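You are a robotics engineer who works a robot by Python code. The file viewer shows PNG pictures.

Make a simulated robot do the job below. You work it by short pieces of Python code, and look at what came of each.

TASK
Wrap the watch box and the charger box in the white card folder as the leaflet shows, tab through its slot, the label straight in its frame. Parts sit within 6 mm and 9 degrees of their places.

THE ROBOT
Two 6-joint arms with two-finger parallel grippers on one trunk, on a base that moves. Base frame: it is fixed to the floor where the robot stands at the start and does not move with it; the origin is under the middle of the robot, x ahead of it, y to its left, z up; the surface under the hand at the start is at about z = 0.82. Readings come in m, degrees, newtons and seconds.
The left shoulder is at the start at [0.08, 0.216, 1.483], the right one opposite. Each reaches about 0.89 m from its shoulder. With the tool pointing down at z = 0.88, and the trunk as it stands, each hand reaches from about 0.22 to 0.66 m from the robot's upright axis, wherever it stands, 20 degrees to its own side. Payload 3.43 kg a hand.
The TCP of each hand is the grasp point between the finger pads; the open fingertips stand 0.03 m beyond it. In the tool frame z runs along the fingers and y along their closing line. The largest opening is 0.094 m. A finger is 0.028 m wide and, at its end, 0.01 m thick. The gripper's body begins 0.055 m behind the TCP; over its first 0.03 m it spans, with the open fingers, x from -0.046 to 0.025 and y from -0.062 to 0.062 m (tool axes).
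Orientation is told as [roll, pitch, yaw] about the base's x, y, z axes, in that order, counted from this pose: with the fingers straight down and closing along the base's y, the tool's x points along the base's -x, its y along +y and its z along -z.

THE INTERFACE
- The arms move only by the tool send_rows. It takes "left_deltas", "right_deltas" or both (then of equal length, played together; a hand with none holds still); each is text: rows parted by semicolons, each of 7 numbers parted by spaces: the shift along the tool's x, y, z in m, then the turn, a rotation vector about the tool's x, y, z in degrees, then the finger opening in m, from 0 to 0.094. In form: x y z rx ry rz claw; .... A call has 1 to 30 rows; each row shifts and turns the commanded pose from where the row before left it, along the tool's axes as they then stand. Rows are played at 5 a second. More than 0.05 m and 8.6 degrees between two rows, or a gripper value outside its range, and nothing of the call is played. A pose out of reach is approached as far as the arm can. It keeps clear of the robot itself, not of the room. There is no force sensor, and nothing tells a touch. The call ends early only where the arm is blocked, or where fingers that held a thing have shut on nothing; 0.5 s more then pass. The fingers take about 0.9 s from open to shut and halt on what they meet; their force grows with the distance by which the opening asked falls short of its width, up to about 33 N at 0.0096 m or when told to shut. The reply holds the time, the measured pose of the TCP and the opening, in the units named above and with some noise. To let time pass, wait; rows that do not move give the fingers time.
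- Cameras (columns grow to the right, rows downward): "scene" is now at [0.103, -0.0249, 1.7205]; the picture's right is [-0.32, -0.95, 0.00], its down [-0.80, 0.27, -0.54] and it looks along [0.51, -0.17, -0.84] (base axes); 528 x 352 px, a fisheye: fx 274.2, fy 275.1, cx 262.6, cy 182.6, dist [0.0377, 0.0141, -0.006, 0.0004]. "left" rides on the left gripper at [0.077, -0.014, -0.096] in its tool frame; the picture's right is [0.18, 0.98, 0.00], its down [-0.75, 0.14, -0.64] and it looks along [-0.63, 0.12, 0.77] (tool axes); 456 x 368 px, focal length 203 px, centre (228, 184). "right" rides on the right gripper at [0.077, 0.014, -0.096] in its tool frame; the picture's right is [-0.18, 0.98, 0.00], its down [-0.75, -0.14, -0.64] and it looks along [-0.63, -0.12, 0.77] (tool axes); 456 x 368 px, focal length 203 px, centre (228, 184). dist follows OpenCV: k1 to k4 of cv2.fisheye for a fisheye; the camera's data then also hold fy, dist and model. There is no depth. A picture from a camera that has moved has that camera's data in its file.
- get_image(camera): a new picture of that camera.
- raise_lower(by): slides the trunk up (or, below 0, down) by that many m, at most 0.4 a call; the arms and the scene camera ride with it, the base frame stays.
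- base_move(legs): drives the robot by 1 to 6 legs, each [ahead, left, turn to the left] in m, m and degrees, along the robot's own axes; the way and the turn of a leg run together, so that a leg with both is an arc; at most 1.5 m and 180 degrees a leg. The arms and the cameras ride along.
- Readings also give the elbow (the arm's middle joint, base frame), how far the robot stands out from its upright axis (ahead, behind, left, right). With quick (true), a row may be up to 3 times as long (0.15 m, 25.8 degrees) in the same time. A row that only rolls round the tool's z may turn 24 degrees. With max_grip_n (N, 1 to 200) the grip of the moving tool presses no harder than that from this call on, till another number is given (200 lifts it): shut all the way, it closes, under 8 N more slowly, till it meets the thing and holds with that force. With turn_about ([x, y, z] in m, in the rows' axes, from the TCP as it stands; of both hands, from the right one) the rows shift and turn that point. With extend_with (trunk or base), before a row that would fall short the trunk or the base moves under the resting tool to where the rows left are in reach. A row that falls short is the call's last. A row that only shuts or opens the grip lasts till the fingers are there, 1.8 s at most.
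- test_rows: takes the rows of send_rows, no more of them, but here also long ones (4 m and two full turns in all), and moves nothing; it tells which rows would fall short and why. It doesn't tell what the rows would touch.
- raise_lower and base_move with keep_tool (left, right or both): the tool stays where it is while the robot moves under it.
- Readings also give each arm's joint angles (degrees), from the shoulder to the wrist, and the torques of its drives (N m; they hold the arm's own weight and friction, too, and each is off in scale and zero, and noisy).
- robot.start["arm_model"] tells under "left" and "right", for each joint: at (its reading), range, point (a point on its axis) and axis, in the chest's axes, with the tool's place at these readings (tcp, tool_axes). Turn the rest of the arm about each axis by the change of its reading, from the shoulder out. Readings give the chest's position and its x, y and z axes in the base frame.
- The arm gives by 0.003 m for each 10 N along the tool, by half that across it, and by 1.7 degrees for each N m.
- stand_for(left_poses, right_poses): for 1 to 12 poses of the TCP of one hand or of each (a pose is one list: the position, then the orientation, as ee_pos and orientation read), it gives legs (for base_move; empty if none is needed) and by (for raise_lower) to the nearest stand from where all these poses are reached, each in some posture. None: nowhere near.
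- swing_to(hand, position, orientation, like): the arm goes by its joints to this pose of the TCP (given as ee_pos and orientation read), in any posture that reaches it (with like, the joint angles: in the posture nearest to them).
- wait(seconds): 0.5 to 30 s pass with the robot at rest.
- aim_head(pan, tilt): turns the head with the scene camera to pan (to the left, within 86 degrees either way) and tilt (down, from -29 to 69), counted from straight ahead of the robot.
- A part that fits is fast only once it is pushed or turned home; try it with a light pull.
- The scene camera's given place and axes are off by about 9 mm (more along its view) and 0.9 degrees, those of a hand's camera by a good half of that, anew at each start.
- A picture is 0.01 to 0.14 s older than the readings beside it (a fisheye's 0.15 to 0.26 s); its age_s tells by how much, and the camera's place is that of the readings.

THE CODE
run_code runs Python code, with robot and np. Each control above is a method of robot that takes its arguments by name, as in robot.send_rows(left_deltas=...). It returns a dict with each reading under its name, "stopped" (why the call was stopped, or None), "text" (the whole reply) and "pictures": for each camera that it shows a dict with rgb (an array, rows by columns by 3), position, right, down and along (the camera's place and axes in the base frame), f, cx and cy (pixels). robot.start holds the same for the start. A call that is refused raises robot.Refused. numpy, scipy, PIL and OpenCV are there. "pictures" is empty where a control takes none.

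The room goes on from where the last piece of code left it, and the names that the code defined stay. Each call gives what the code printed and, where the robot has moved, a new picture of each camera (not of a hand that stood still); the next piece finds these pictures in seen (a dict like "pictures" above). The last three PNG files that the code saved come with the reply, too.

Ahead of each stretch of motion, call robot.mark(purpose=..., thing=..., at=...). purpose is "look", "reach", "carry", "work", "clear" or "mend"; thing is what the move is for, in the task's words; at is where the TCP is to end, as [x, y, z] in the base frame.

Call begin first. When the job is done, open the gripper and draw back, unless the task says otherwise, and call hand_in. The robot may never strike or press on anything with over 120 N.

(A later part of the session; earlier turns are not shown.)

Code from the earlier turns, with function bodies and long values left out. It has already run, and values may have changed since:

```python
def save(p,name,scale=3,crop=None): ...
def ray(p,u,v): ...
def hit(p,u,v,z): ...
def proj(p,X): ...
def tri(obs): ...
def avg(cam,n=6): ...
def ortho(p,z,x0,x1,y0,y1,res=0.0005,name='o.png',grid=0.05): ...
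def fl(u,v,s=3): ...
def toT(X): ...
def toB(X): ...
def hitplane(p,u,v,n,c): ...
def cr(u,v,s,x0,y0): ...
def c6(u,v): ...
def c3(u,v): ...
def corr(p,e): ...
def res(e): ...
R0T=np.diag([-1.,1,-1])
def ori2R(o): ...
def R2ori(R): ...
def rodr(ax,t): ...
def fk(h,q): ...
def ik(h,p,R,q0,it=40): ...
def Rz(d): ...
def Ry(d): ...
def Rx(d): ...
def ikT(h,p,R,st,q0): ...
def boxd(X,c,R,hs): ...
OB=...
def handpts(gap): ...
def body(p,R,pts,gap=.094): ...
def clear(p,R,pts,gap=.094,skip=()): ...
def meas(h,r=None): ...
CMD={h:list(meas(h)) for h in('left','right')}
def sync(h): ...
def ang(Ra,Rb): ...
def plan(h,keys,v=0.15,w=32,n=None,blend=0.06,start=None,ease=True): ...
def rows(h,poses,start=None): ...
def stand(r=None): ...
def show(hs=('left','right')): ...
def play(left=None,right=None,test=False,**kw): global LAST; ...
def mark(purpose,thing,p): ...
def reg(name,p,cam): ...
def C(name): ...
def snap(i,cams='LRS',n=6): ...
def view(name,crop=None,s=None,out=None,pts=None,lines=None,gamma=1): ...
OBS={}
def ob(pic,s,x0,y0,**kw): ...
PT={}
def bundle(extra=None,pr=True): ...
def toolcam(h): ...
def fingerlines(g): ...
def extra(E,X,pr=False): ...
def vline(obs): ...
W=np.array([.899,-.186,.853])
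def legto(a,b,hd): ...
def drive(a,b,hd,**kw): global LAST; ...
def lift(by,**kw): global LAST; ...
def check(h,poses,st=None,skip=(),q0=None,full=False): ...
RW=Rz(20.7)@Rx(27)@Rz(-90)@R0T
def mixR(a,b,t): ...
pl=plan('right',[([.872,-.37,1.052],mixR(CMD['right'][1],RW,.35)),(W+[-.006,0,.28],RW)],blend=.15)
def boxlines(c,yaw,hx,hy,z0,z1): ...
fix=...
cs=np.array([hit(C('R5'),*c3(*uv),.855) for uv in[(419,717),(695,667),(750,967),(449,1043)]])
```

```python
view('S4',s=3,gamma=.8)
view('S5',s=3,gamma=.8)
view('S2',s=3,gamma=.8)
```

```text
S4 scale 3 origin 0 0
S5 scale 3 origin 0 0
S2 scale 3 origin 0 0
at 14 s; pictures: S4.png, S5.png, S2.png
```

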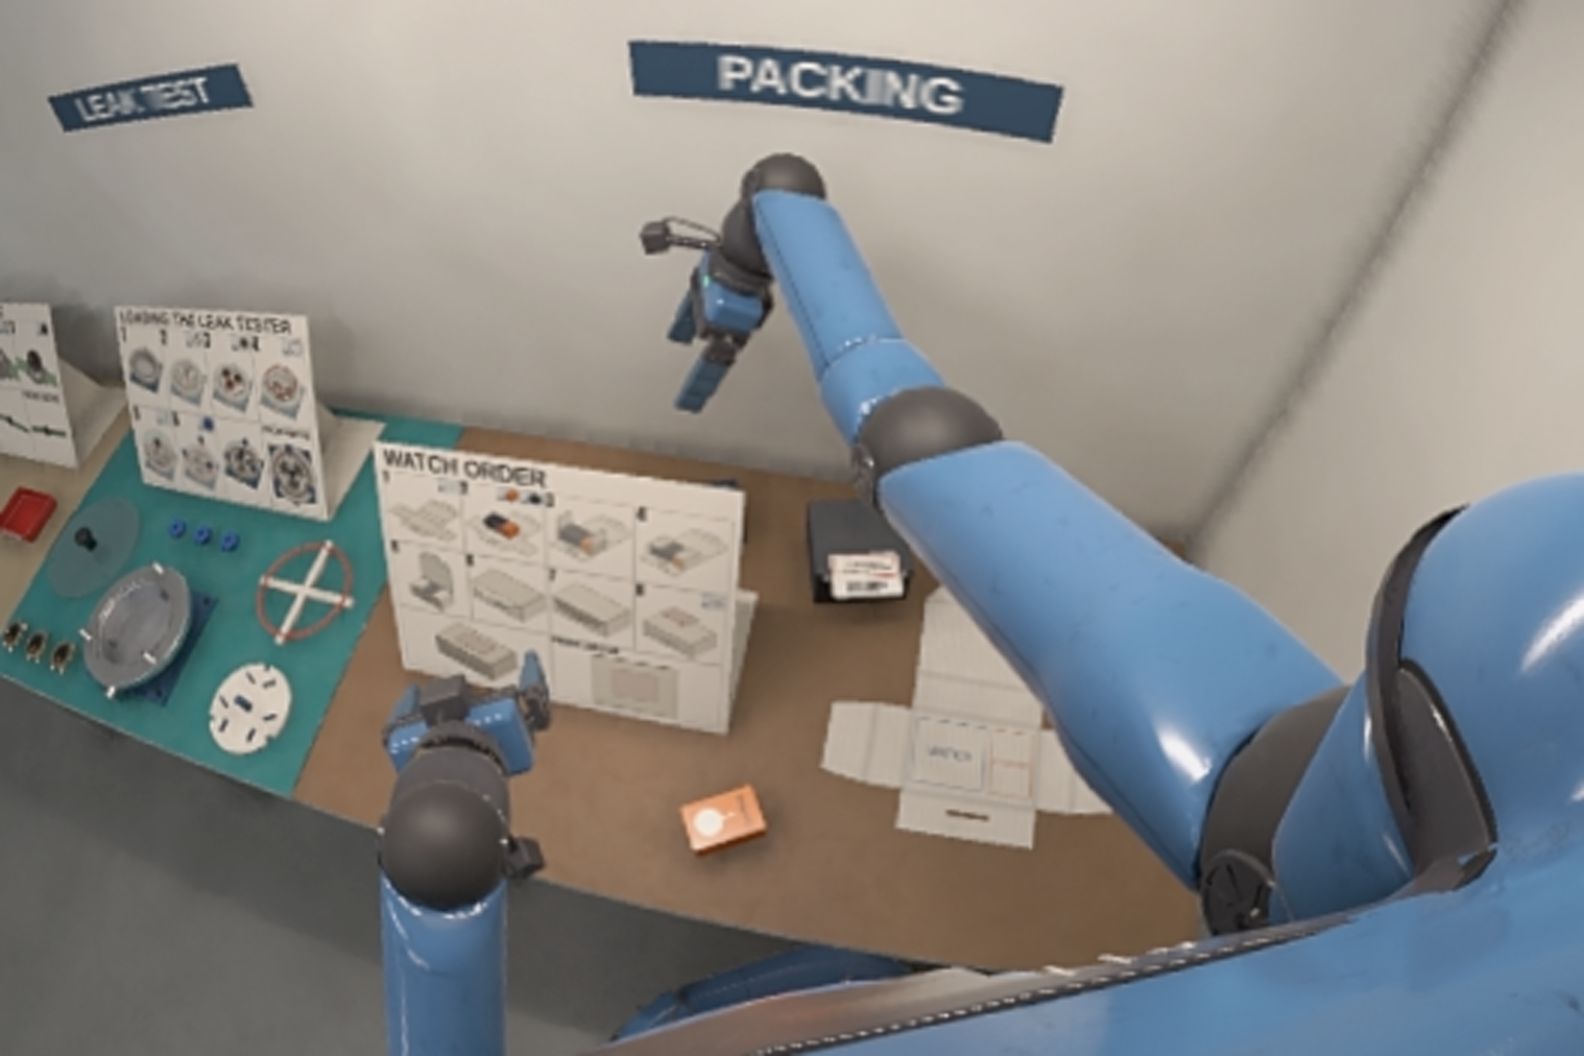

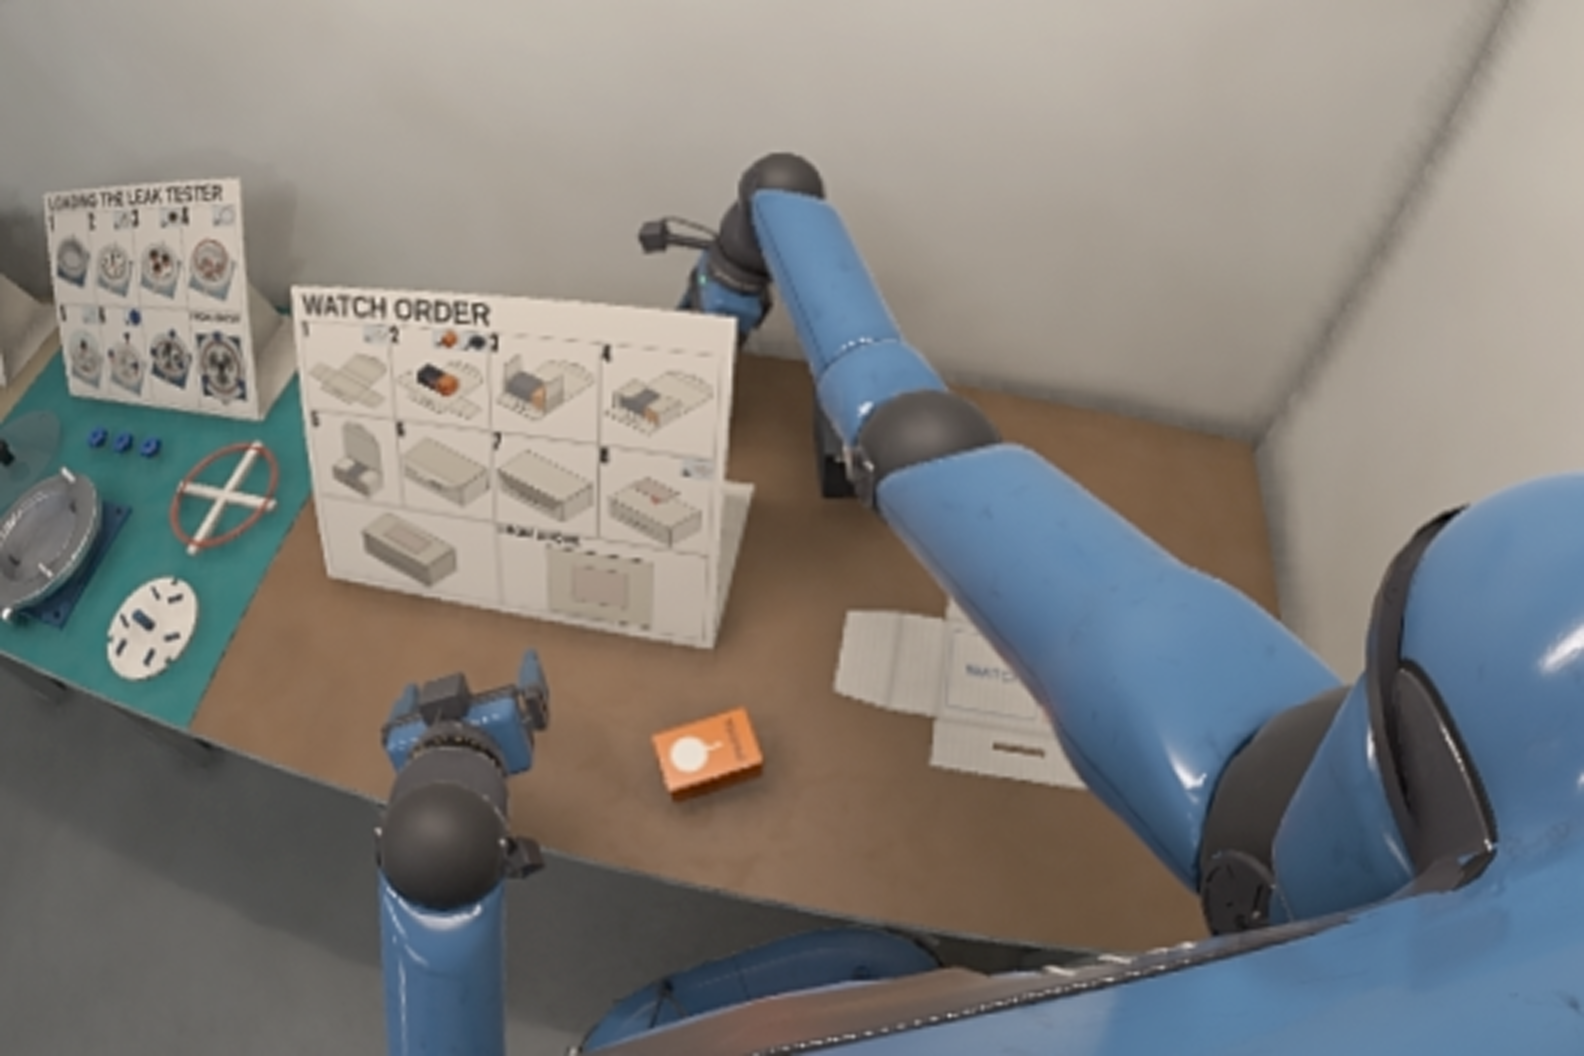

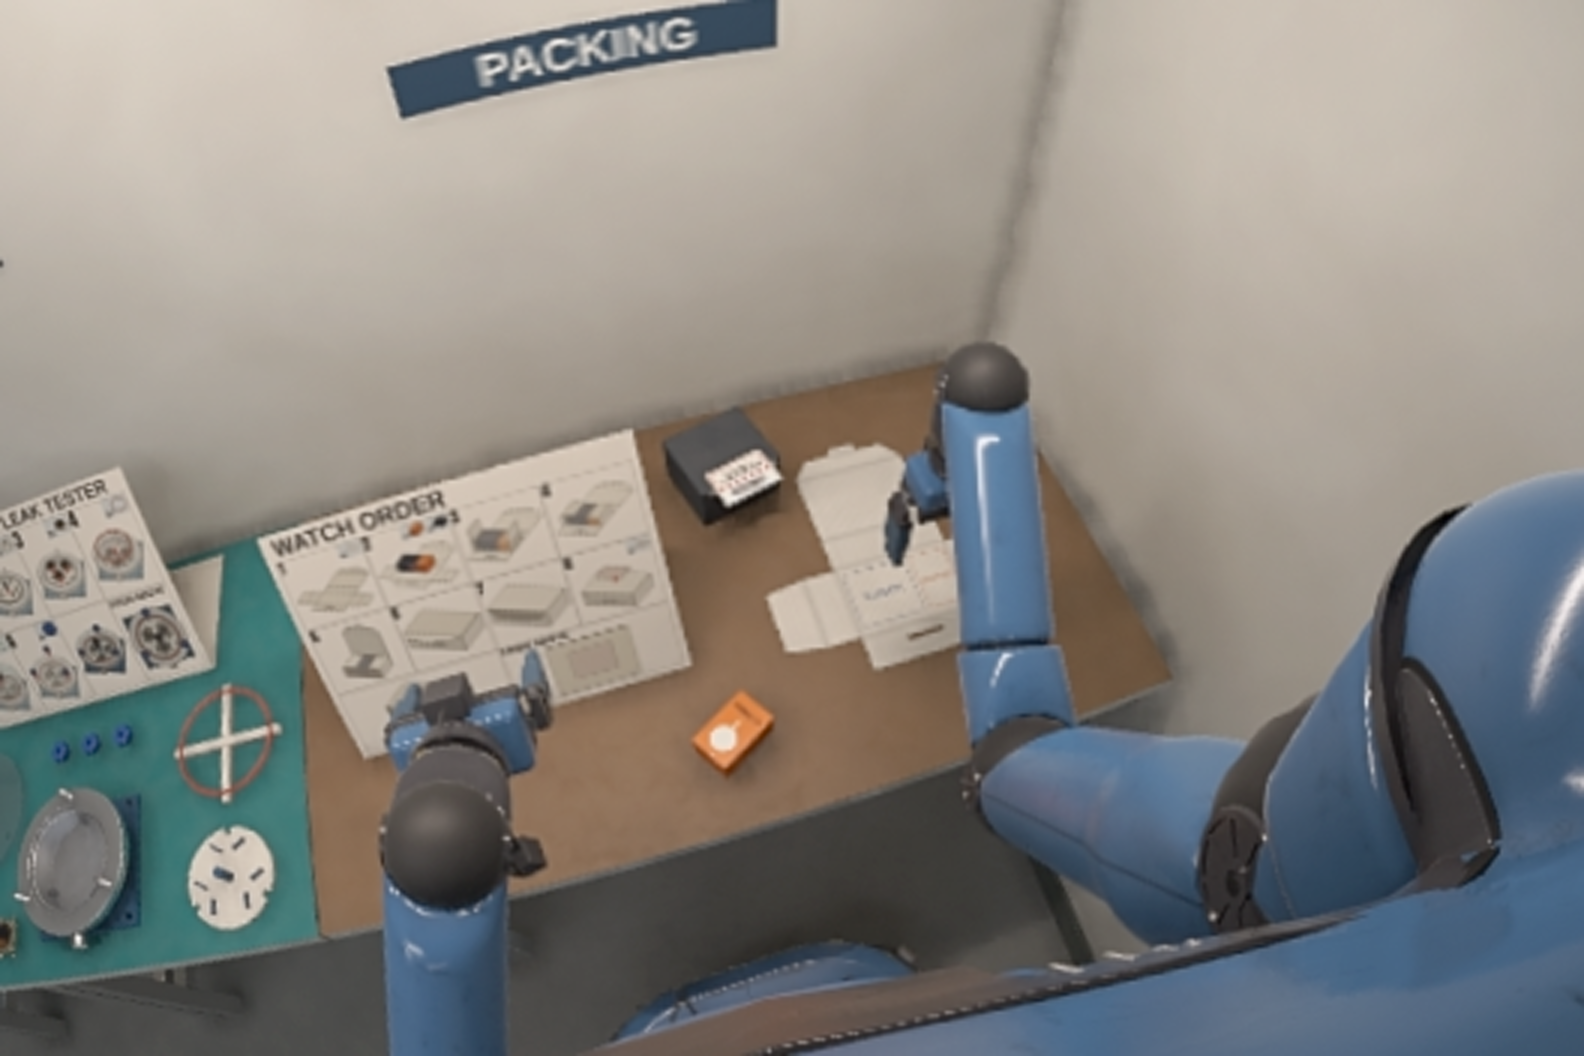

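```python
ob('S4',3,0,0,sgTL=(628,41),sgBL=(634,95),sgTR=(1065,87),sgBR=(1052,143),lfTL=(374,443),lfTR=(746,491),lfBR=(727,733),lfBL=(404,669),lbBR=(758,593))
ob('S4',8,265,165,fL=(268,887),fR=(634,946),ltF=(66,726),ltB=(100,550),lbFL=(101,278),lbFR=(291,268),lbBRc=(272,150),lbBL=(88,157))
ob('S5',3,0,0,lfTL=(292,285),lfTR=(738,318),lfBR=(714,648),lfBL=(329,578),lbBR=(755,485),fL=(930,764),ltF=(835,692),ltB=(848,611))
ob('S2',3,0,0,sgTL=(387,68),sgBL=(402,119),sgBR=(777,46),lfTL=(257,539),lfTR=(633,429),lfBR=(692,665),lfBL=(364,759),fL=(875,670),ltF=(785,653),ltB=(767,597))
ob('S0',3,0,0,sgTL=(289,81),sgBL=(306,129),sgBR=(627,11),lfTL=(247,556),lfBL=(396,760));ob('S0',6,170,80,lfTR=(140,248))
ob('L1',4,40,140,lfTL=(336,222));ob('L3',3,0,0,lfTL=(635,609),lfBL=(415,1026));ob('L0',3,0,0,lfBL=(186,815));ob('R4',3,0,0,lfTR=(1137,444))
bundle(extra,False)
for k in('sgTL','sgBL','sgBR','lfTL','lfTR','lfBR','lfBL','fL','fR','ltF','ltB','wFRt','wBLt','c1','c3'): print(k,PT[k],{n:round(float(np.linalg.norm(proj(C(n),PT[k])[0]-uv)),1) for n,uv in OBS[k].items()})
print('corner',vline([(C('L1'),*cr(760,50,9,310,260)),(C('S0'),*c3(843,120)),(C('S2'),*c3(1030,170)),(C('S4'),*c3(1400,210)),(C('S5'),*c3(1400,205))]))
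ob2=[(C('S4'),*c3(680,995)),(C('S5'),*c3(668,986))];print('base seam',tri(ob2))
st=stand()
for uv in[(700,1010),(830,985),(950,968),(1200,945)]:
    print([ (Rz(-st[2])@(hit(C('S5'),*c3(*uv),z)-[st[0],st[1],0])).round(3) for z in(.8,)])
```

```text
{'left': array([-0.0068, -0.0024,  0.0007,  0.0001, -0.0007, -0.0021]), 'right': array([-0.0043, -0.0066, -0.0056, -0.0074, -0.0096,  0.0009]), 'scene': array([-0.0086, -0.0038,  0.0043,  0.009 ,  0.0185,  0.0008])}
sgTL [ 1.0087 -0.111   1.417 ] {'S4': 0.4, 'S2': 1.6, 'S0': 0.6}
sgBL [ 1.0113 -0.1101  1.3582] {'S4': 0.4, 'S2': 1.4, 'S0': 0.6}
sgBR [ 1.0143 -0.509   1.3588] {'S4': 0.3, 'S2': 1.3, 'S0': 0.7}
lfTL [0.7535 0.1462 1.0831] {'S4': 0.6, 'S5': 0.4, 'S2': 1.5, 'S0': 0.9, 'L1': 0.4, 'L3': 0.8}
lfTR [ 0.7623 -0.2731  1.0839] {'S4': 0.4, 'S5': 0.3, 'S2': 0.9, 'S0': 0.3, 'R4': 0.1}
lfBR [ 0.6131 -0.2759  0.8206] {'R0': 0.1, 'S0': 0.4, 'S4': 0.2, 'S5': 0.2, 'S2': 0.7}
lfBL [0.6008 0.1415 0.8258] {'S4': 0.4, 'S5': 0.7, 'S2': 1.4, 'S0': 0.7, 'L3': 1.1, 'L0': 0.6}
fL [ 0.5402 -0.485   0.8179] {'R2': 0.0, 'R0': 0.2, 'S0': 0.9, 'S4': 0.3, 'S5': 0.5, 'S2': 0.6}
fR [ 0.5409 -0.6428  0.8173] {'R2': 0.2, 'R0': 0.2, 'S4': 0.5}
ltF [ 0.594  -0.3908  0.8187] {'R2': 0.6, 'L0': 0.9, 'S0': 0.2, 'S4': 0.7, 'S5': 0.5, 'S2': 1.3}
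ltB [ 0.677  -0.3908  0.8205] {'R2': 0.4, 'L1': 0.7, 'S0': 0.6, 'R3': 0.6, 'S4': 0.5, 'S5': 0.1, 'S2': 0.7}
wFRt [ 0.8747 -0.24    0.8552] {'R0': 0.1, 'R2': 0.2, 'R4': 0.1}
wBLt [ 0.9223 -0.1346  0.8552] {'R2': 0.2, 'R4': 0.1}
c1 [ 0.5467 -0.3211  0.8563] {'R0': 0.9, 'L0': 0.8, 'S0': 0.6, 'R4': 1.1}
c3 [ 0.4634 -0.2774  0.8569] {'R0': 0.2, 'L0': 0.1, 'S0': 1.3, 'R4': 0.1}
corner [ 1.0114 -0.8634]
base seam (array([ 0.335 , -0.2041,  0.0463]), [array([ 0.3, -0.4]), array([-0.4,  0.5])])
[array([0.148, 0.032, 0.8  ])]
[array([ 0.134, -0.073,  0.8  ])]
[array([ 0.111, -0.17 ,  0.8  ])]
[array([ 0.034, -0.384,  0.8  ])]
at 14 s; pictures: none, as the robot has not moved
```

```python
OB['back']=(np.array([1.111,0,1]),np.eye(3),np.array([.1,2,1])); OB['rwall']=(np.array([0,-.962,1]),np.eye(3),np.array([2,.1,1])); OB.pop('sign')
OB['leaflet']=(np.array([.683,-.066,.952]),Rz(1.4)@Ry(-60.5),np.array([.153,.211,.004]))
OB['gusset']=(np.array([.72,-.188,.91]),Ry(-15),np.array([.045,.004,.11]))
def handpts(gap):
    P=[]
    for s in(1,-1):
        for z,th in((.03,.008),(.022,.011),(.012,.012),(.008,.018),(-.02,.02),(-.04,.018)):
            for x in(-.014,.014):
                P+=[[x,s*gap/2,z,0],[x,s*(gap/2+th),z,0]]
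        for x in(-.022,.022):
            for z in(-.05,-.085): P.append([x,s*max(.045,gap/2+.016),z,0])
    for x in(-.026,0,.026):
        for y in(-.045,-.02,0,.02,.045): P.append([x,y,-.055,0])
        for z in(-.075,-.12):
            for y in(-.057,-.03,0,.03,.057): P.append([x*1.1,y,z,0])
    for y in(-.022,.022):
        for z in(-.065,-.12): P.append([-.046,y,z,0])
    P+=[[.085,0,-.105,.03],[0,0,-.16,.04],[0,0,-.205,.042]]
    return np.array(P)
cs=np.array([hit(C('R5'),*c3(*uv),.856) for uv in[(419,717),(695,667),(750,967),(449,1043)]]);WC=cs.mean(0)
d=(cs[0]-cs[1])+(cs[3]-cs[2]);wy=np.degrees(np.arctan2(d[1],d[0]));print(WC,wy)
check('right',[CMD['right']])
for st_ in[(.236,-.425,30.4,1.262),(.24,-.43,32,1.262),(.23,-.425,35,1.262)]:
  for tilt in(27,32,37):
    for lean in(0,4):
        R=Rz(wy-2)@Ry(-lean)@Rx(tilt)@Rz(-90)@R0T
        cp=np.r_[WC[:2],.84]+Rz(wy)@[0,-.026,0]; p=cp-R[:,2]*.014
        print(st_,tilt,lean,p.round(3),end=' ');check('right',[(p,R,.094)],st_)
```

```text
[ 0.9098 -0.1206  0.856 ] 21.780021215256323
right end q [  2.  55.   0.  43.  27. -94. 101.] margin 21.1 ikerr 0.0 dq 0 {'leaflet': 0.041, 'lbase': 0.066, 'table': 0.061, 'back': 0.035, 'gusset': 0.06}
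(0.236, -0.425, 30.4, 1.262) 27 0 [ 0.922 -0.151  0.852] right end q [ -1.  55.   0.  33.  27. -83. 100.] margin 31.2 ikerr 0.0 dq 11 {'leaflet': 0.038, 'lbase': 0.055, 'table': 0.002, 'back': 0.009, 'gusset': 0.075}
(0.236, -0.425, 30.4, 1.262) 27 4 [ 0.921 -0.151  0.852] right end q [ -1.  50.   0.  43.  26. -83. 100.] margin 31.7 ikerr 0.0 dq 10 {'leaflet': 0.04, 'lbase': 0.053, 'table': -0.001, 'back': 0.016, 'gusset': 0.073}
(0.236, -0.425, 30.4, 1.262) 32 0 [ 0.922 -0.152  0.852] right end q [  0.  54.   0.  33.  32. -82.  97.] margin 31.0 ikerr 0.0 dq 12 {'leaflet': 0.05, 'lbase': 0.055, 'block': 0.078, 'table': 0.002, 'back': 0.006, 'gusset': 0.075}
(0.236, -0.425, 30.4, 1.262) 32 4 [ 0.921 -0.152  0.852] right end q [  0.  49.   0.  42.  31. -82.  98.] margin 32.7 ikerr 0.0 dq 11 {'leaflet': 0.052, 'lbase': 0.054, 'block': 0.075, 'table': -0.002, 'back': 0.012, 'gusset': 0.073}
(0.236, -0.425, 30.4, 1.262) 37 0 [ 0.922 -0.153  0.851] right end q [  2.  54.   0.  32.  37. -81.  94.] margin 29.6 ikerr 0.0 dq 13 {'leaflet': 0.061, 'lbase': 0.055, 'block': 0.069, 'table': 0.002, 'back': 0.003, 'gusset': 0.074}
(0.236, -0.425, 30.4, 1.262) 37 4 [ 0.922 -0.153  0.851] right end q [  1.  49.   0.  41.  36. -81.  95.] margin 33.9 ikerr 0.0 dq 13 {'leaflet': 0.064, 'lbase': 0.054, 'block': 0.065, 'table': -0.002, 'back': 0.009, 'gusset': 0.074}
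(0.24, -0.43, 32, 1.262) 27 0 [ 0.922 -0.151  0.852] right end q [ -0.  52.   0.  39.  26. -85. 101.] margin 30.0 ikerr 0.0 dq 9 {'leaflet': 0.041, 'lbase': 0.055, 'table': 0.002, 'back': 0.009, 'gusset': 0.075}
(0.24, -0.43, 32, 1.262) 27 4 [ 0.921 -0.151  0.852] right end q [ -0.  48.   0.  47.  26. -85. 101.] margin 30.1 ikerr 0.0 dq 9 {'leaflet': 0.042, 'lbase': 0.053, 'table': -0.001, 'back': 0.016, 'gusset': 0.073}
(0.24, -0.43, 32, 1.262) 32 0 [ 0.922 -0.152  0.852] right end q [  1.  51.   0.  38.  32. -84.  99.] margin 30.9 ikerr 0.0 dq 10 {'leaflet': 0.053, 'lbase': 0.055, 'block': 0.078, 'table': 0.002, 'back': 0.006, 'gusset': 0.075}
(0.24, -0.43, 32, 1.262) 32 4 [ 0.921 -0.152  0.852] right end q [  1.  47.   0.  46.  31. -84.  99.] margin 31.3 ikerr 0.0 dq 10 {'leaflet': 0.055, 'lbase': 0.054, 'block': 0.075, 'table': -0.002, 'back': 0.012, 'gusset': 0.073}
(0.24, -0.43, 32, 1.262) 37 0 [ 0.922 -0.153  0.851] right end q [  3.  51.   0.  37.  37. -83.  96.] margin 32.1 ikerr 0.0 dq 11 {'leaflet': 0.064, 'lbase': 0.055, 'block': 0.069, 'table': 0.002, 'back': 0.003, 'gusset': 0.074}
(0.24, -0.43, 32, 1.262) 37 4 [ 0.922 -0.153  0.851] right end q [  3.  47.   0.  45.  36. -83.  96.] margin 32.5 ikerr 0.0 dq 11 {'leaflet': 0.067, 'lbase': 0.054, 'block': 0.065, 'table': -0.002, 'back': 0.009, 'gusset': 0.074, 'label': 0.076}
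(0.23, -0.425, 35, 1.262) 27 0 [ 0.922 -0.151  0.852] right end q [  4.  50.   0.  42.  27. -87. 101.] margin 27.9 ikerr 0.0 dq 7 {'leaflet': 0.038, 'lbase': 0.055, 'table': 0.002, 'back': 0.009, 'gusset': 0.075}
(0.23, -0.425, 35, 1.262) 27 4 [ 0.921 -0.151  0.852] right end q [  4.  47.   0.  49.  26. -87. 101.] margin 28.4 ikerr 0.0 dq 9 {'leaflet': 0.04, 'lbase': 0.053, 'table': -0.001, 'back': 0.016, 'gusset': 0.073}
(0.23, -0.425, 35, 1.262) 32 0 [ 0.922 -0.152  0.852] right end q [  6.  50.   0.  42.  32. -86.  99.] margin 28.9 ikerr 0.0 dq 8 {'leaflet': 0.049, 'lbase': 0.055, 'block': 0.078, 'table': 0.002, 'back': 0.006, 'gusset': 0.075}
(0.23, -0.425, 35, 1.262) 32 4 [ 0.921 -0.152  0.852] right end q [  6.  46.   0.  49.  31. -85.  99.] margin 29.5 ikerr 0.0 dq 9 {'leaflet': 0.052, 'lbase': 0.054, 'block': 0.075, 'table': -0.002, 'back': 0.012, 'gusset': 0.073, 'label': 0.078}
(0.23, -0.425, 35, 1.262) 37 0 [ 0.922 -0.153  0.851] right end q [  7.  49.   0.  40.  37. -85.  96.] margin 30.1 ikerr 0.0 dq 10 {'leaflet': 0.059, 'lbase': 0.055, 'block': 0.069, 'table': 0.002, 'back': 0.003, 'gusset': 0.074}
(0.23, -0.425, 35, 1.262) 37 4 [ 0.922 -0.153  0.851] right end q [  7.  46.   0.  47.  36. -84.  96.] margin 30.7 ikerr 0.0 dq 10 {'leaflet': 0.063, 'lbase': 0.054, 'block': 0.065, 'table': -0.002, 'back': 0.009, 'gusset': 0.074, 'label': 0.072}
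at 14 s; pictures: none, as the robot has not moved
```

```python
RW=Rz(wy-1)@Rx(25)@Rz(-90)@R0T
W=np.r_[WC[:2],.843]+Rz(wy)@[0,-.02,0]-RW[:,2]*.014
mark('reach','watch box',W)
drive(.237,-.427,31,keep_tool='right')
pl=plan('right',[(W-.04*RW[:,2]+[-.002,0,0],RW)],v=.08)
check('right',pl+[(W,RW,.094)])
r=play(right=pl)
snap(6,'R')
view('R6',s=3,lines=boxlines(WC,wy,.0407,.0407,.817,.856))
```

```text
left T [ 0.5266 -0.0991  0.9122] [  0.1 -50.1  30.8] gap 0.094 err mm [0. 0. 0.] deg 0.0 q [-25.0, -19.8, 0.0, 141.5, -19.6, -75.3, 21.7] tau [0.34, 2.22, 0.71, 6.73, -0.22, 1.07, -0.03]
right T [ 0.8944 -0.1863  0.9116] [ -0.1  27.3 -69.2] gap 0.0938 err mm [0. 0. 0.] deg 0.0 q [1.1, 44.3, 0.0, 63.9, 27.6, -102.2, 106.5] tau [-0.11, 21.27, 0.37, 6.25, 0.55, 0.32, -0.11]
stand [ 0.234 -0.428 31.098  1.262] t 16.0 stopped None
[0.752, 0.387, 0.339, 0.375]
right end q [ -2.  56.   0.  31.  25. -83. 100.] margin 13.9 ikerr 0.0 dq 12 {'leaflet': 0.027, 'lbase': 0.053, 'table': 0.006, 'back': 0.007, 'gusset': 0.062}
right T [ 0.9242 -0.1622  0.8906] [ -0.1  25.  -69. ] gap 0.0938 err mm [ 0.8 -1.7 -1.3] deg 0.3 q [-0.2, 53.3, 0.0, 43.7, 24.5, -92.0, 102.2] tau [-0.12, 23.07, 0.02, 6.46, 0.55, 0.24, -0.15]
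stand [ 0.233 -0.426 31.094  1.262] t 17.9 stopped None
R6 scale 3 origin 0 0
at 18 s; pictures: scene, right, left, R6.png
```

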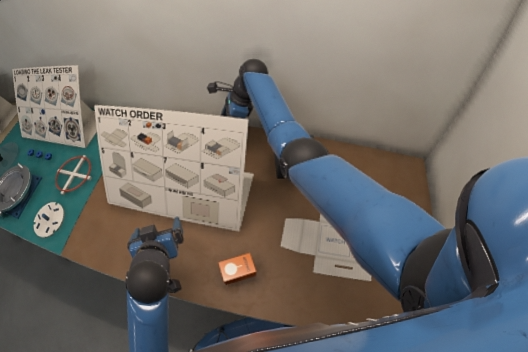

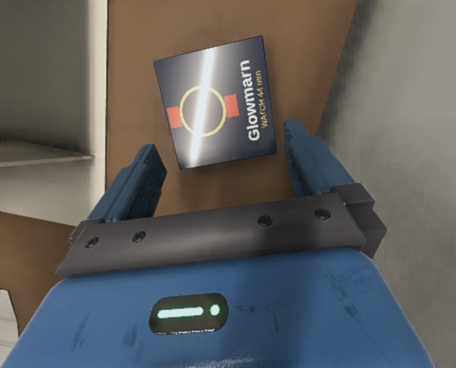

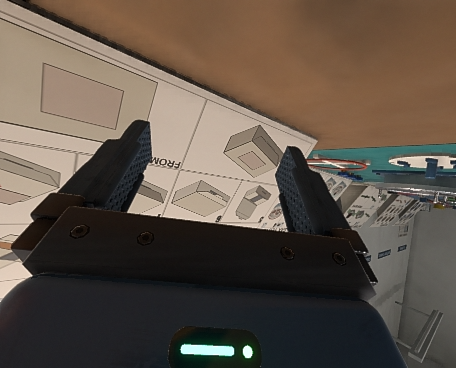

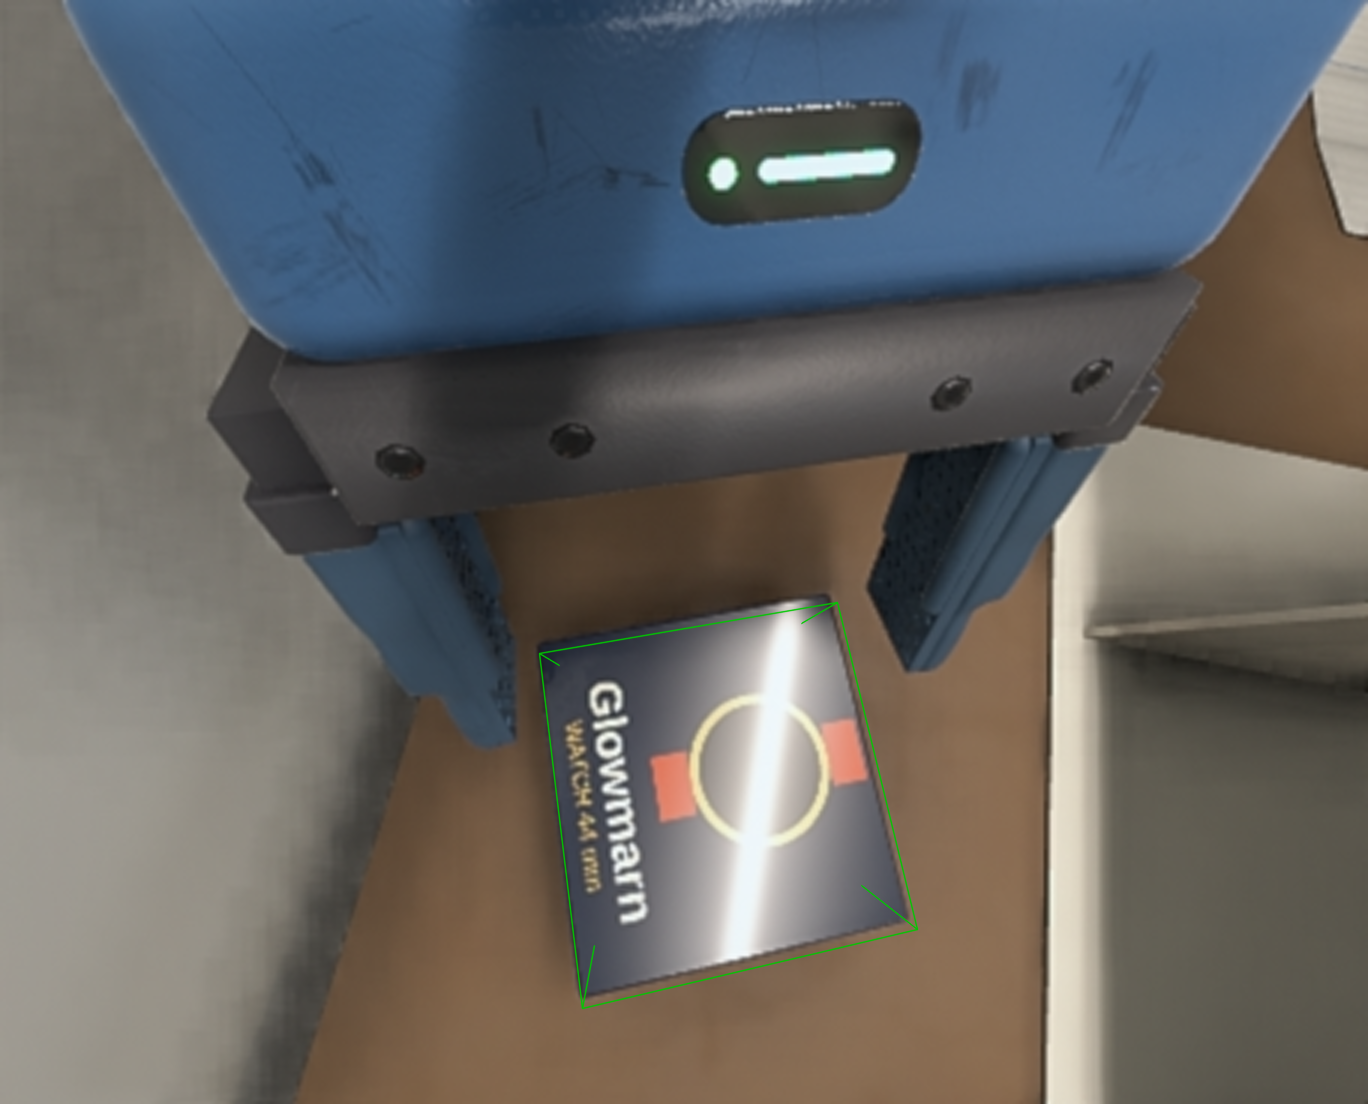

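```python
ob('R5',3,0,0,w2a=(419,717),w2b=(695,667),w2c=(750,967),w2d=(449,1043));ob('R6',3,0,0,w2a=(537,642),w2b=(831,594),w2c=(910,921),w2d=(581,998))
pl=plan('right',[(W,RW)],v=.06)+[(W,RW,0.0)]
r=play(right=pl,max_grip_n=20)
snap(7,'R')
view('R7',s=3,lines=boxlines(WC,wy,.0407,.0407,.817,.856))
```

```text
right T [ 0.9207 -0.1467  0.8542] [ -0.  25. -69.] gap 0.0835 err mm [ 1.3 -1.9 -1.5] deg 0.2 q [-1.4, 56.3, 0.0, 31.0, 24.6, -82.6, 99.3] tau [-0.01, 22.8, 0.16, 6.93, 0.5, 0.29, -0.09]
stand [ 0.233 -0.427 31.09   1.262] t 20.5 stopped None
R7 scale 3 origin 0 0
at 21 s; pictures: scene, right, R7.png
```

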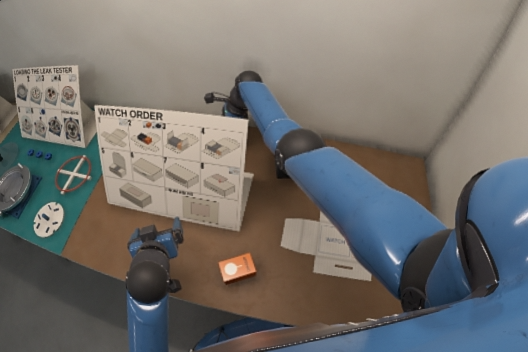

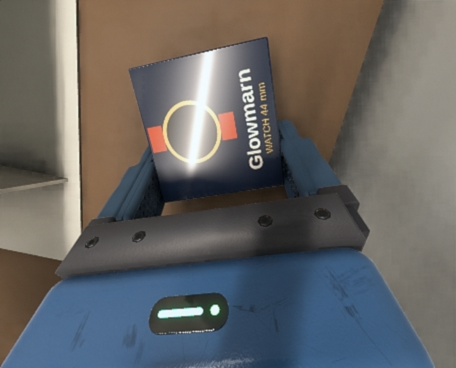

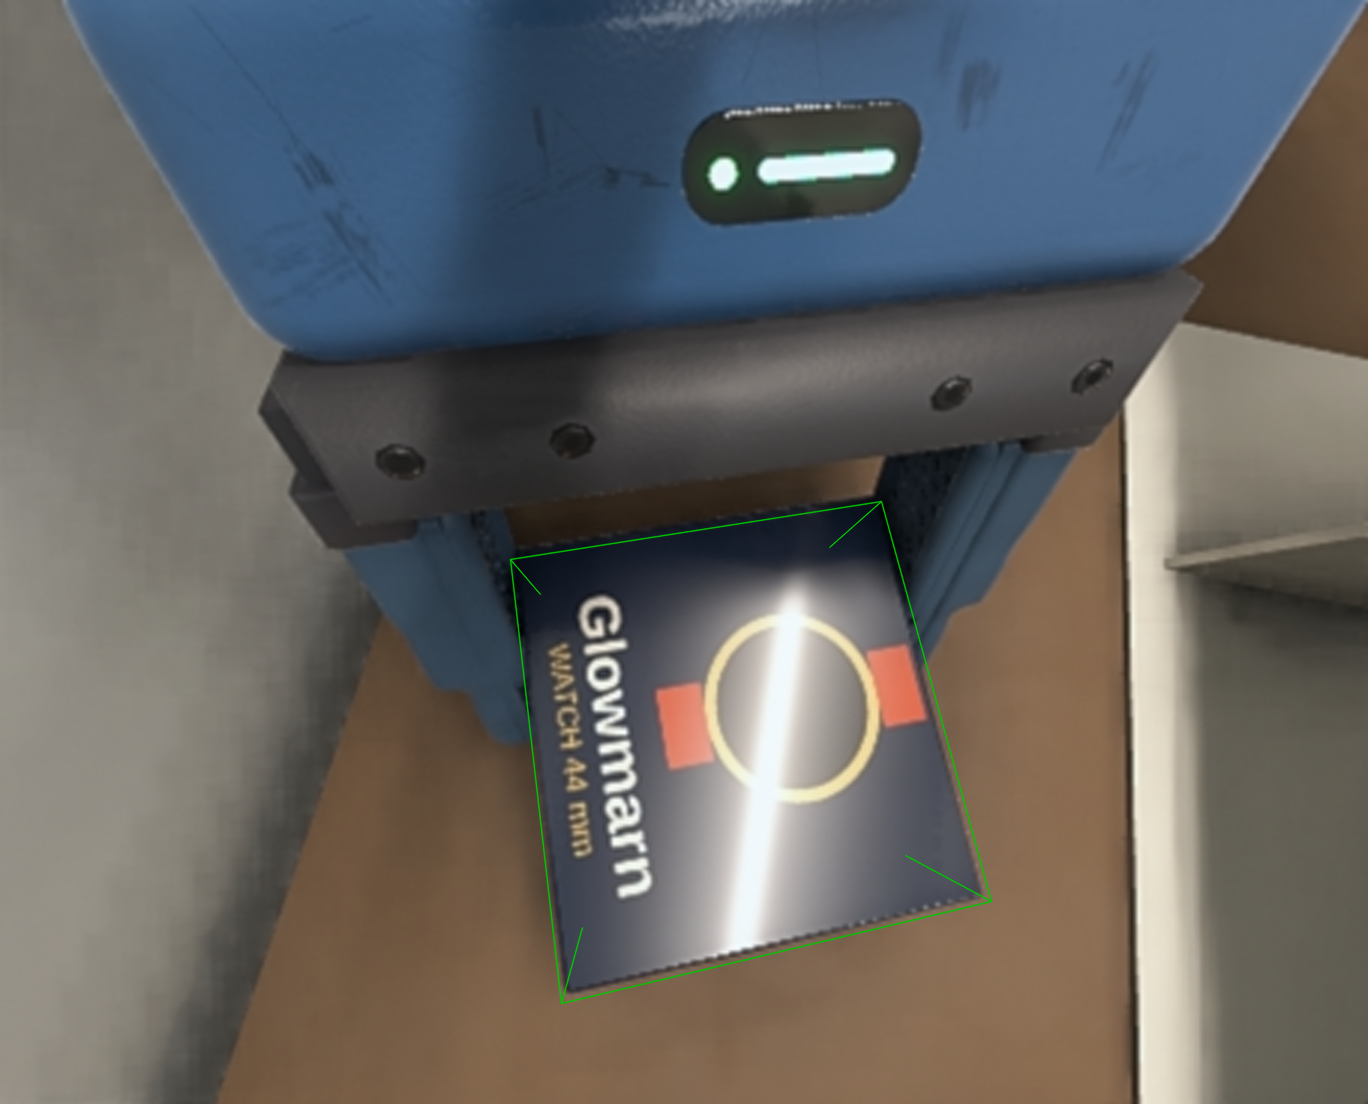

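```python
LAST=robot.wait(seconds=0.5);show(['right'])
snap(7,'R')
bundle(extra,False)
Q=np.array([PT[k] for k in('w2a','w2b','w2c','w2d')]);print(Q,np.linalg.norm(Q-np.roll(Q,1,0),axis=1))
for k in('oW_BL','oW_BR','oW_FL','oW_FR','oC_BL','oC_BR','oC_FL','oC_FR','bFL','bFR','bBL','bBR','fL','fR','ltF','ltB','lwF','rwF','rtF','bwL','bwR','sl1','sl2','sl3','sl4'): print(k,hit(C('R2'),*OBS[k]['R2'],.8175))
for k in('lidL','lidR','tkL','tkR','tabL','tabR','tabL0','tabR0'): print(k,hit(C('R3'),*OBS[k]['R3'],.8175))
view('R7',(120,130,380,340),4,gamma=.6)
```

```text
right T [ 0.9207 -0.1467  0.8543] [ -0.  25. -69.] gap 0.0834 err mm [ 1.3 -1.9 -1.4] deg 0.2 q [-1.4, 56.3, 0.0, 31.0, 24.6, -82.6, 99.3] tau [-0.5, 22.85, 0.15, 6.41, 0.47, 0.35, -0.08]
stand [ 0.233 -0.427 31.094  1.262] t 21.0 stopped None
{'left': array([-0.0069, -0.0022,  0.0001,  0.0023, -0.0002, -0.0026]), 'right': array([-0.0043, -0.0064, -0.0062, -0.0054, -0.0095,  0.0021]), 'scene': array([-0.0087, -0.004 ,  0.0038,  0.0093,  0.0186,  0.0006])}
[[ 0.9632 -0.1452  0.8574]
 [ 0.8886 -0.1746  0.8566]
 [ 0.8578 -0.0982  0.8549]
 [ 0.9328 -0.0688  0.8564]] [0.0822 0.0802 0.0824 0.0805]
oW_BL [ 0.6783 -0.492   0.8175]
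oW_BR [ 0.6788 -0.5782  0.8175]
oW_FL [ 0.5983 -0.4922  0.8175]
oW_FR [ 0.5994 -0.5776  0.8175]
oC_BL [ 0.679  -0.5845  0.8175]
oC_BR [ 0.6787 -0.6355  0.8175]
oC_FL [ 0.5987 -0.5838  0.8175]
oC_FR [ 0.5989 -0.6348  0.8175]
bFL [ 0.5868 -0.4852  0.8175]
bFR [ 0.5878 -0.6426  0.8175]
bBL [ 0.6874 -0.4846  0.8175]
bBR [ 0.6879 -0.6428  0.8175]
fL [ 0.5404 -0.4846  0.8175]
fR [ 0.5412 -0.6426  0.8175]
ltF [ 0.5955 -0.3898  0.8175]
ltB [ 0.6785 -0.3893  0.8175]
lwF [ 0.587  -0.4421  0.8175]
rwF [ 0.588  -0.6875  0.8175]
rtF [ 0.596  -0.7378  0.8175]
bwL [ 0.7357 -0.4848  0.8175]
bwR [ 0.7352 -0.6419  0.8175]
sl1 [ 0.565  -0.5392  0.8175]
sl2 [ 0.5656 -0.588   0.8175]
sl3 [ 0.5713 -0.5877  0.8175]
sl4 [ 0.5707 -0.5392  0.8175]
lidL [ 0.8405 -0.484   0.8175]
lidR [ 0.842  -0.6428  0.8175]
tkL [ 0.8687 -0.5068  0.8175]
tkR [ 0.8696 -0.6202  0.8175]
tabL [ 0.8807 -0.5464  0.8175]
tabR [ 0.8807 -0.5803  0.8175]
tabL0 [ 0.8693 -0.5412  0.8175]
tabR0 [ 0.8698 -0.5858  0.8175]
R7 scale 4 origin 120 130
at 21 s; pictures: scene, R7.png
```

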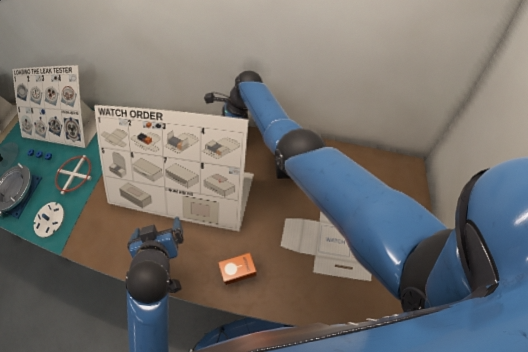

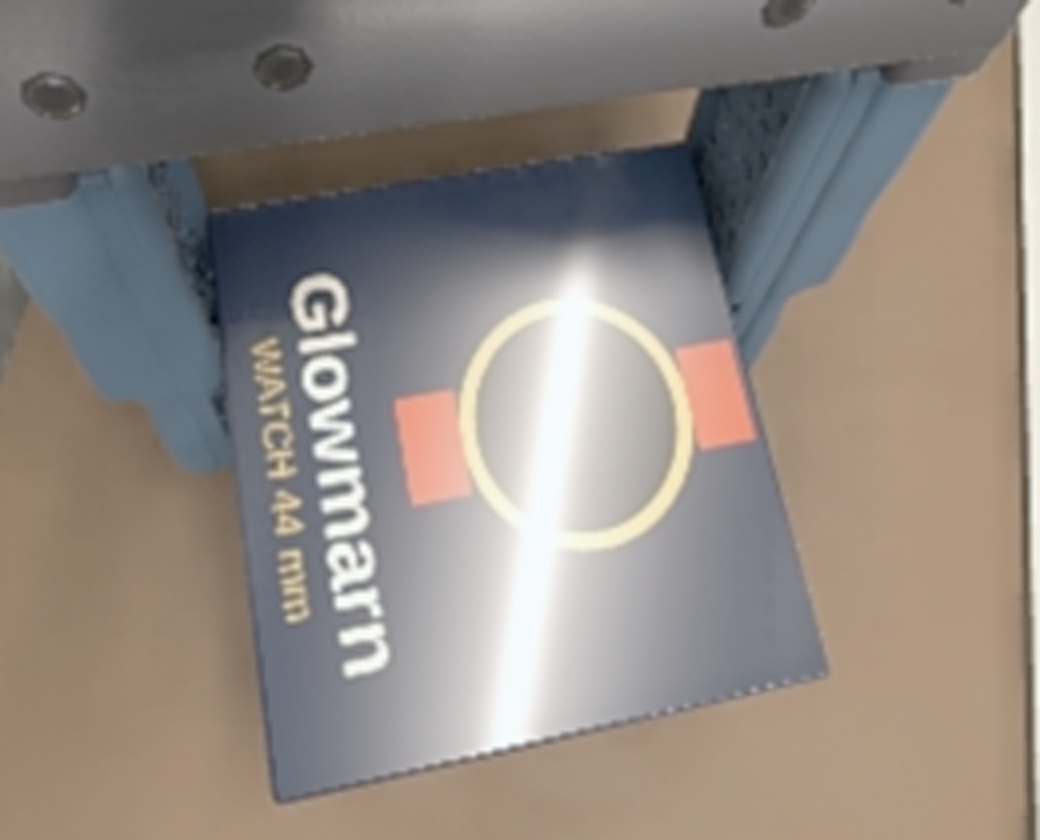

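```python
ZT=0.816; ZC=0.8175
p,R,g=meas('right')
cs=np.array([hit(C('R7'),*cr(*uv,4,120,130),.856) for uv in[(208,214),(688,143),(829,675),(276,805)]])
WB=(cs-p)@R; print('box in tool',WB,np.linalg.norm(cs-np.roll(cs,1,0),axis=1)); GZ=p[2]; RG=R.copy()
WPLACE=np.array([.6385,-.535])
mark('carry','watch box',[.6385,-.508,.857])
pl=plan('right',[(CMD['right'][0]+[-.003,-.003,.02],),(CMD['right'][0]+[-.025,-.04,.04],)],v=.08,blend=.25)
check('right',pl)
r=play(right=pl)
snap(8,'R');view('R8',(120,130,380,340),4,gamma=.6)
```

```text
box in tool [[-0.0117  0.0392 -0.0073]
 [-0.0121 -0.0403 -0.0075]
 [ 0.0619 -0.0406  0.027 ]
 [ 0.0628  0.0384  0.0274]] [0.0822 0.0795 0.0817 0.079 ]
right end q [   0.   45.    0.   61.   25. -100.  106.] margin 14.7 ikerr 0.0 dq 7 {'leaflet': 0.027, 'block': 0.079, 'table': 0.011, 'back': 0.012}
right T [ 0.8977 -0.187   0.895 ] [ -0.  25. -69.] gap 0.0834 err mm [ 3.3 -2.2 -0.7] deg 0.2 q [0.5, 44.3, 0.0, 61.8, 24.9, -100.6, 105.4] tau [-0.72, 22.2, 0.27, 6.78, 0.64, 0.32, -0.09]
stand [ 0.233 -0.426 31.094  1.262] t 22.6 stopped None
R8 scale 4 origin 120 130
at 23 s; pictures: scene, right, R8.png
```

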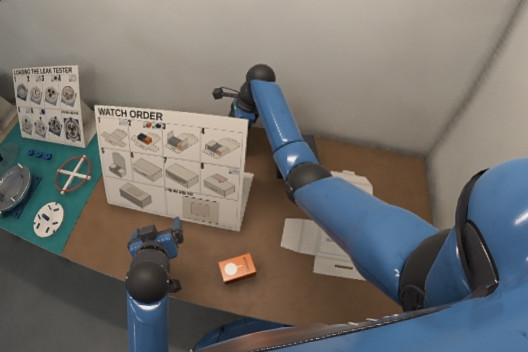

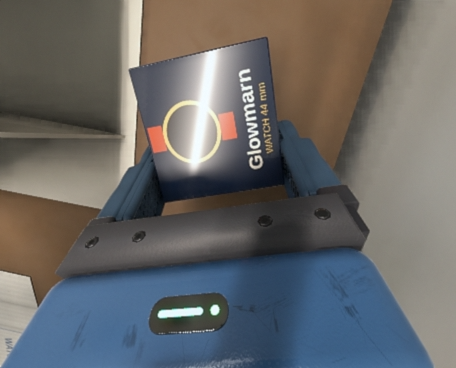

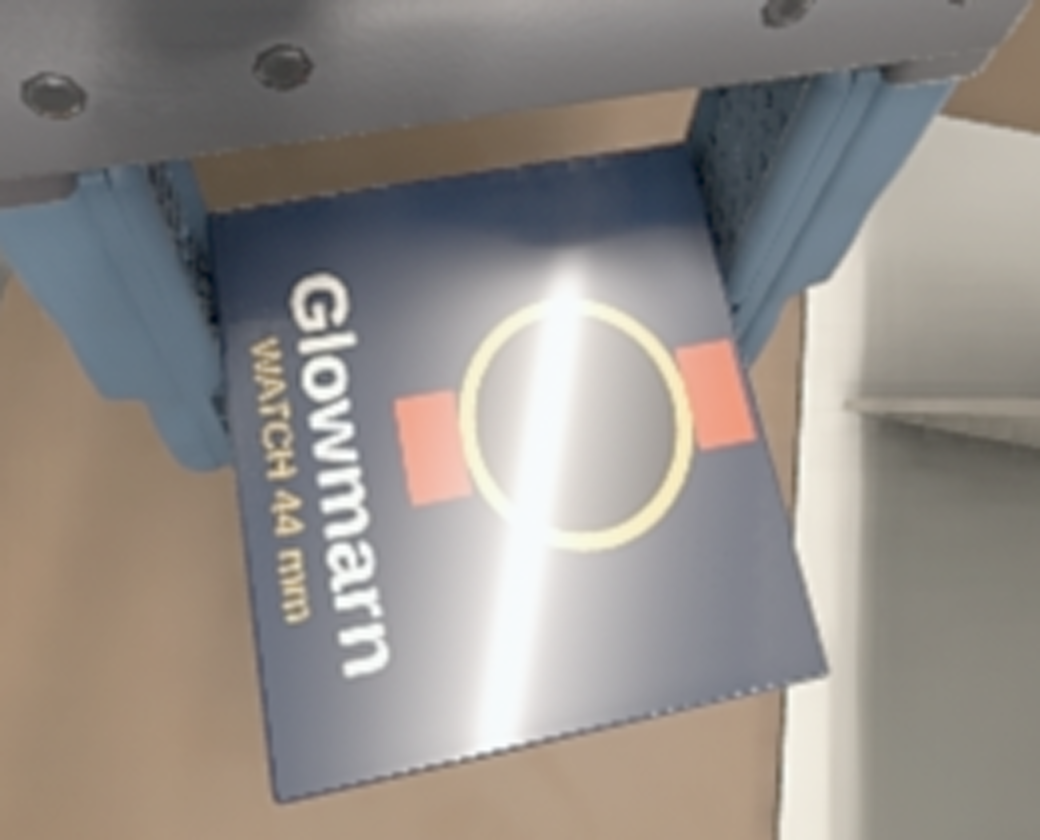

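```python
lift(0.18)
RP=Rz(180)@Rx(25)@Rz(-90)@R0T
off=RP@WB.mean(0); PP=np.r_[WPLACE-off[:2],GZ+.0015]; print(PP)
R_=CMD['right'][1]
pr=plan('right',[([.86,-.37,1.06],Rz(35)@R_),([.74,-.48,.99],Rz(105)@R_),(PP+[0,0,.035],RP)],w=38,blend=.12)
check('right',pr)
CC=np.mean([PT[k] for k in('c1','c2','c3','c4')],0); d=PT['c3']+PT['c4']-PT['c1']-PT['c2']; cy=np.degrees(np.arctan2(d[1],d[0]));print(CC,cy,np.linalg.norm(d)/2)
RC=Rz(cy-90)@R0T
pl=plan('left',[(np.r_[CC[:2],.915],RC)],n=len(pr))
check('left',pl)
def mutual(pl,pr,st=None):
    st=st or stand();n=max(len(pl),len(pr));pl=list(pl)+[pl[-1]]*(n-len(pl));pr=list(pr)+[pr[-1]]*(n-len(pr))
    ql,qr=LAST['left_joint angles'],LAST['right_joint angles'];o=[]
    for a,b in zip(pl,pr):
        ql,_,_,p1=ikT('left',a[0],a[1],st,ql);qr,_,_,p2=ikT('right',b[0],b[1],st,qr)
        X1,r1=body(a[0],a[1],p1,a[2]);X2,r2=body(b[0],b[1],p2,b[2])
        o.append((np.linalg.norm(X1[:,None]-X2[None],axis=2)-r1[:,None]-r2[None]).min())
    print('between arms',round(min(o),3),'at',int(np.argmin(o)),'of',n)
mutual(pl,pr);play(left=pl,right=pr,test=True)
```

```text
left T [ 0.5267 -0.0979  1.0917] [  0.1 -50.   30.8] gap 0.094 err mm [0. 0. 0.] deg 0.0 q [-25.0, -19.9, 0.0, 141.5, -19.6, -75.2, 21.7] tau [0.56, 3.06, 1.03, 6.68, -0.15, 0.88, -0.07]
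right T [ 0.8975 -0.1859  1.0745] [ -0.  25. -69.] gap 0.0834 err mm [0. 0. 0.] deg 0.0 q [0.5, 44.5, 0.0, 61.3, 24.9, -100.2, 105.3] tau [-0.45, 22.15, 0.06, 7.19, 0.64, 0.19, -0.09]
stand [ 0.235 -0.427 31.094  1.443] t 25.4 stopped None
[ 0.6376 -0.5079  0.8558]
right end q [  -3.  -14.    0.  110.  -22. -109.  -61.] margin -21.4 ikerr 0.0 dq 9 {'table': 0.041, 'back': 0.033}
[ 0.5051 -0.2991  0.8578] 120.85539941610989 0.08000670100524727
left end q [ -49.   -4.    0.  108.    0. -104.   48.] margin 5.8 ikerr 0.0 dq 2 {'table': 0.068, 'gusset': 0.077}
between arms 0.083 at 24 of 25
right hand would fall short: row 5, 6, 7, 8, 9, 10, 11, 12, 13, 14, 15, 16 (row 5: joint 5 at its end (1 is at the shoulder); short by 0.021 m and 4.0 degrees; another posture of the arm reaches the last pose; with extend_with the robot looks for a place from which the rows are in reach)
at 25 s; pictures: scene, right, left
```

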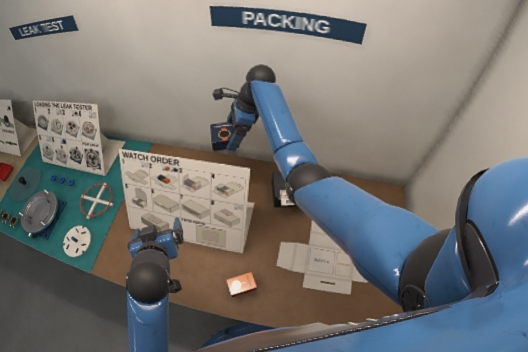

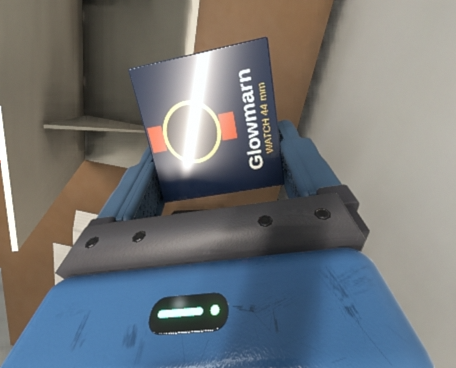

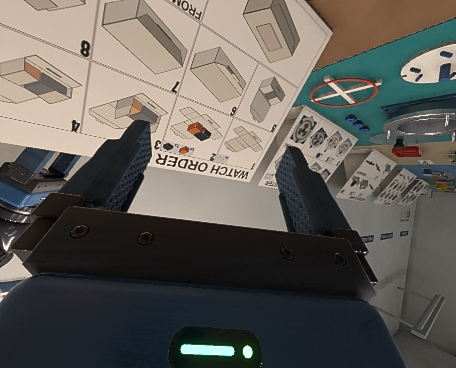

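```python
def RWf(y,t): return Rz(y)@Rx(t)@Rz(-90)@R0T
pr=plan('right',[([.865,-.38,1.03],RWf(55,10)),([.75,-.48,.99],RWf(115,2)),(PP+[0,0,.035],RP)],w=38,blend=.12)
check('right',pr)
BX=np.vstack([WB,WB+(RG.T@[0,0,-.04])])
print({k:round(min(boxd(BX@R.T+p,*OB[k]).min() for p,R,g in pr),3) for k in OB})
pl=plan('left',[(np.r_[CC[:2],.915],RC)],n=len(pr));mutual(pl,pr)
def ok(left=None,right=None):
    D={h:list(x) for h,x in(('left',left),('right',right)) if x};n=max(len(x) for x in D.values())
    for h in D: D[h]+=[D[h][-1]]*(n-len(D[h]))
    st=int(np.ceil(n/30)); t=robot.test_rows(**{h+'_deltas':rows(h,D[h][::-1][::st][::-1]) for h in D})['text'];print(t)
    return t.startswith('every row')
if ok(pl,pr):
    mark('carry','watch box',PP)
    r=play(left=pl,right=pr)
    snap(9)
    view('R9',s=3,lines=boxlines(WPLACE,0,.04,.043,ZC,ZC));view('L9',s=3,lines=boxlines(CC,cy,.04,.025,ZT,.857))
```

```text
right end q [  -3.  -14.    0.  110.  -22. -109.  -61.] margin -6.7 ikerr 0.0 dq 8 {'leaflet': 0.066, 'table': 0.041, 'back': 0.034, 'label': 0.07}
{'leaflet': np.float64(0.054), 'lbase': np.float64(0.157), 'block': np.float64(0.072), 'table': np.float64(0.036), 'back': np.float64(0.074), 'rwall': np.float64(0.285), 'gusset': np.float64(0.082), 'label': np.float64(0.062)}
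between arms 0.083 at 25 of 26
right hand would fall short: row 6, 7, 8, 9, 10, 11, 12, 13, 14, 15, 16, 18 (row 6: joint 5 at its end (1 is at the shoulder); short by 0.015 m and 3.0 degrees; another posture of the arm reaches the last pose; with extend_with the robot looks for a place from which the rows are in reach)
at 25 s; pictures: scene
```

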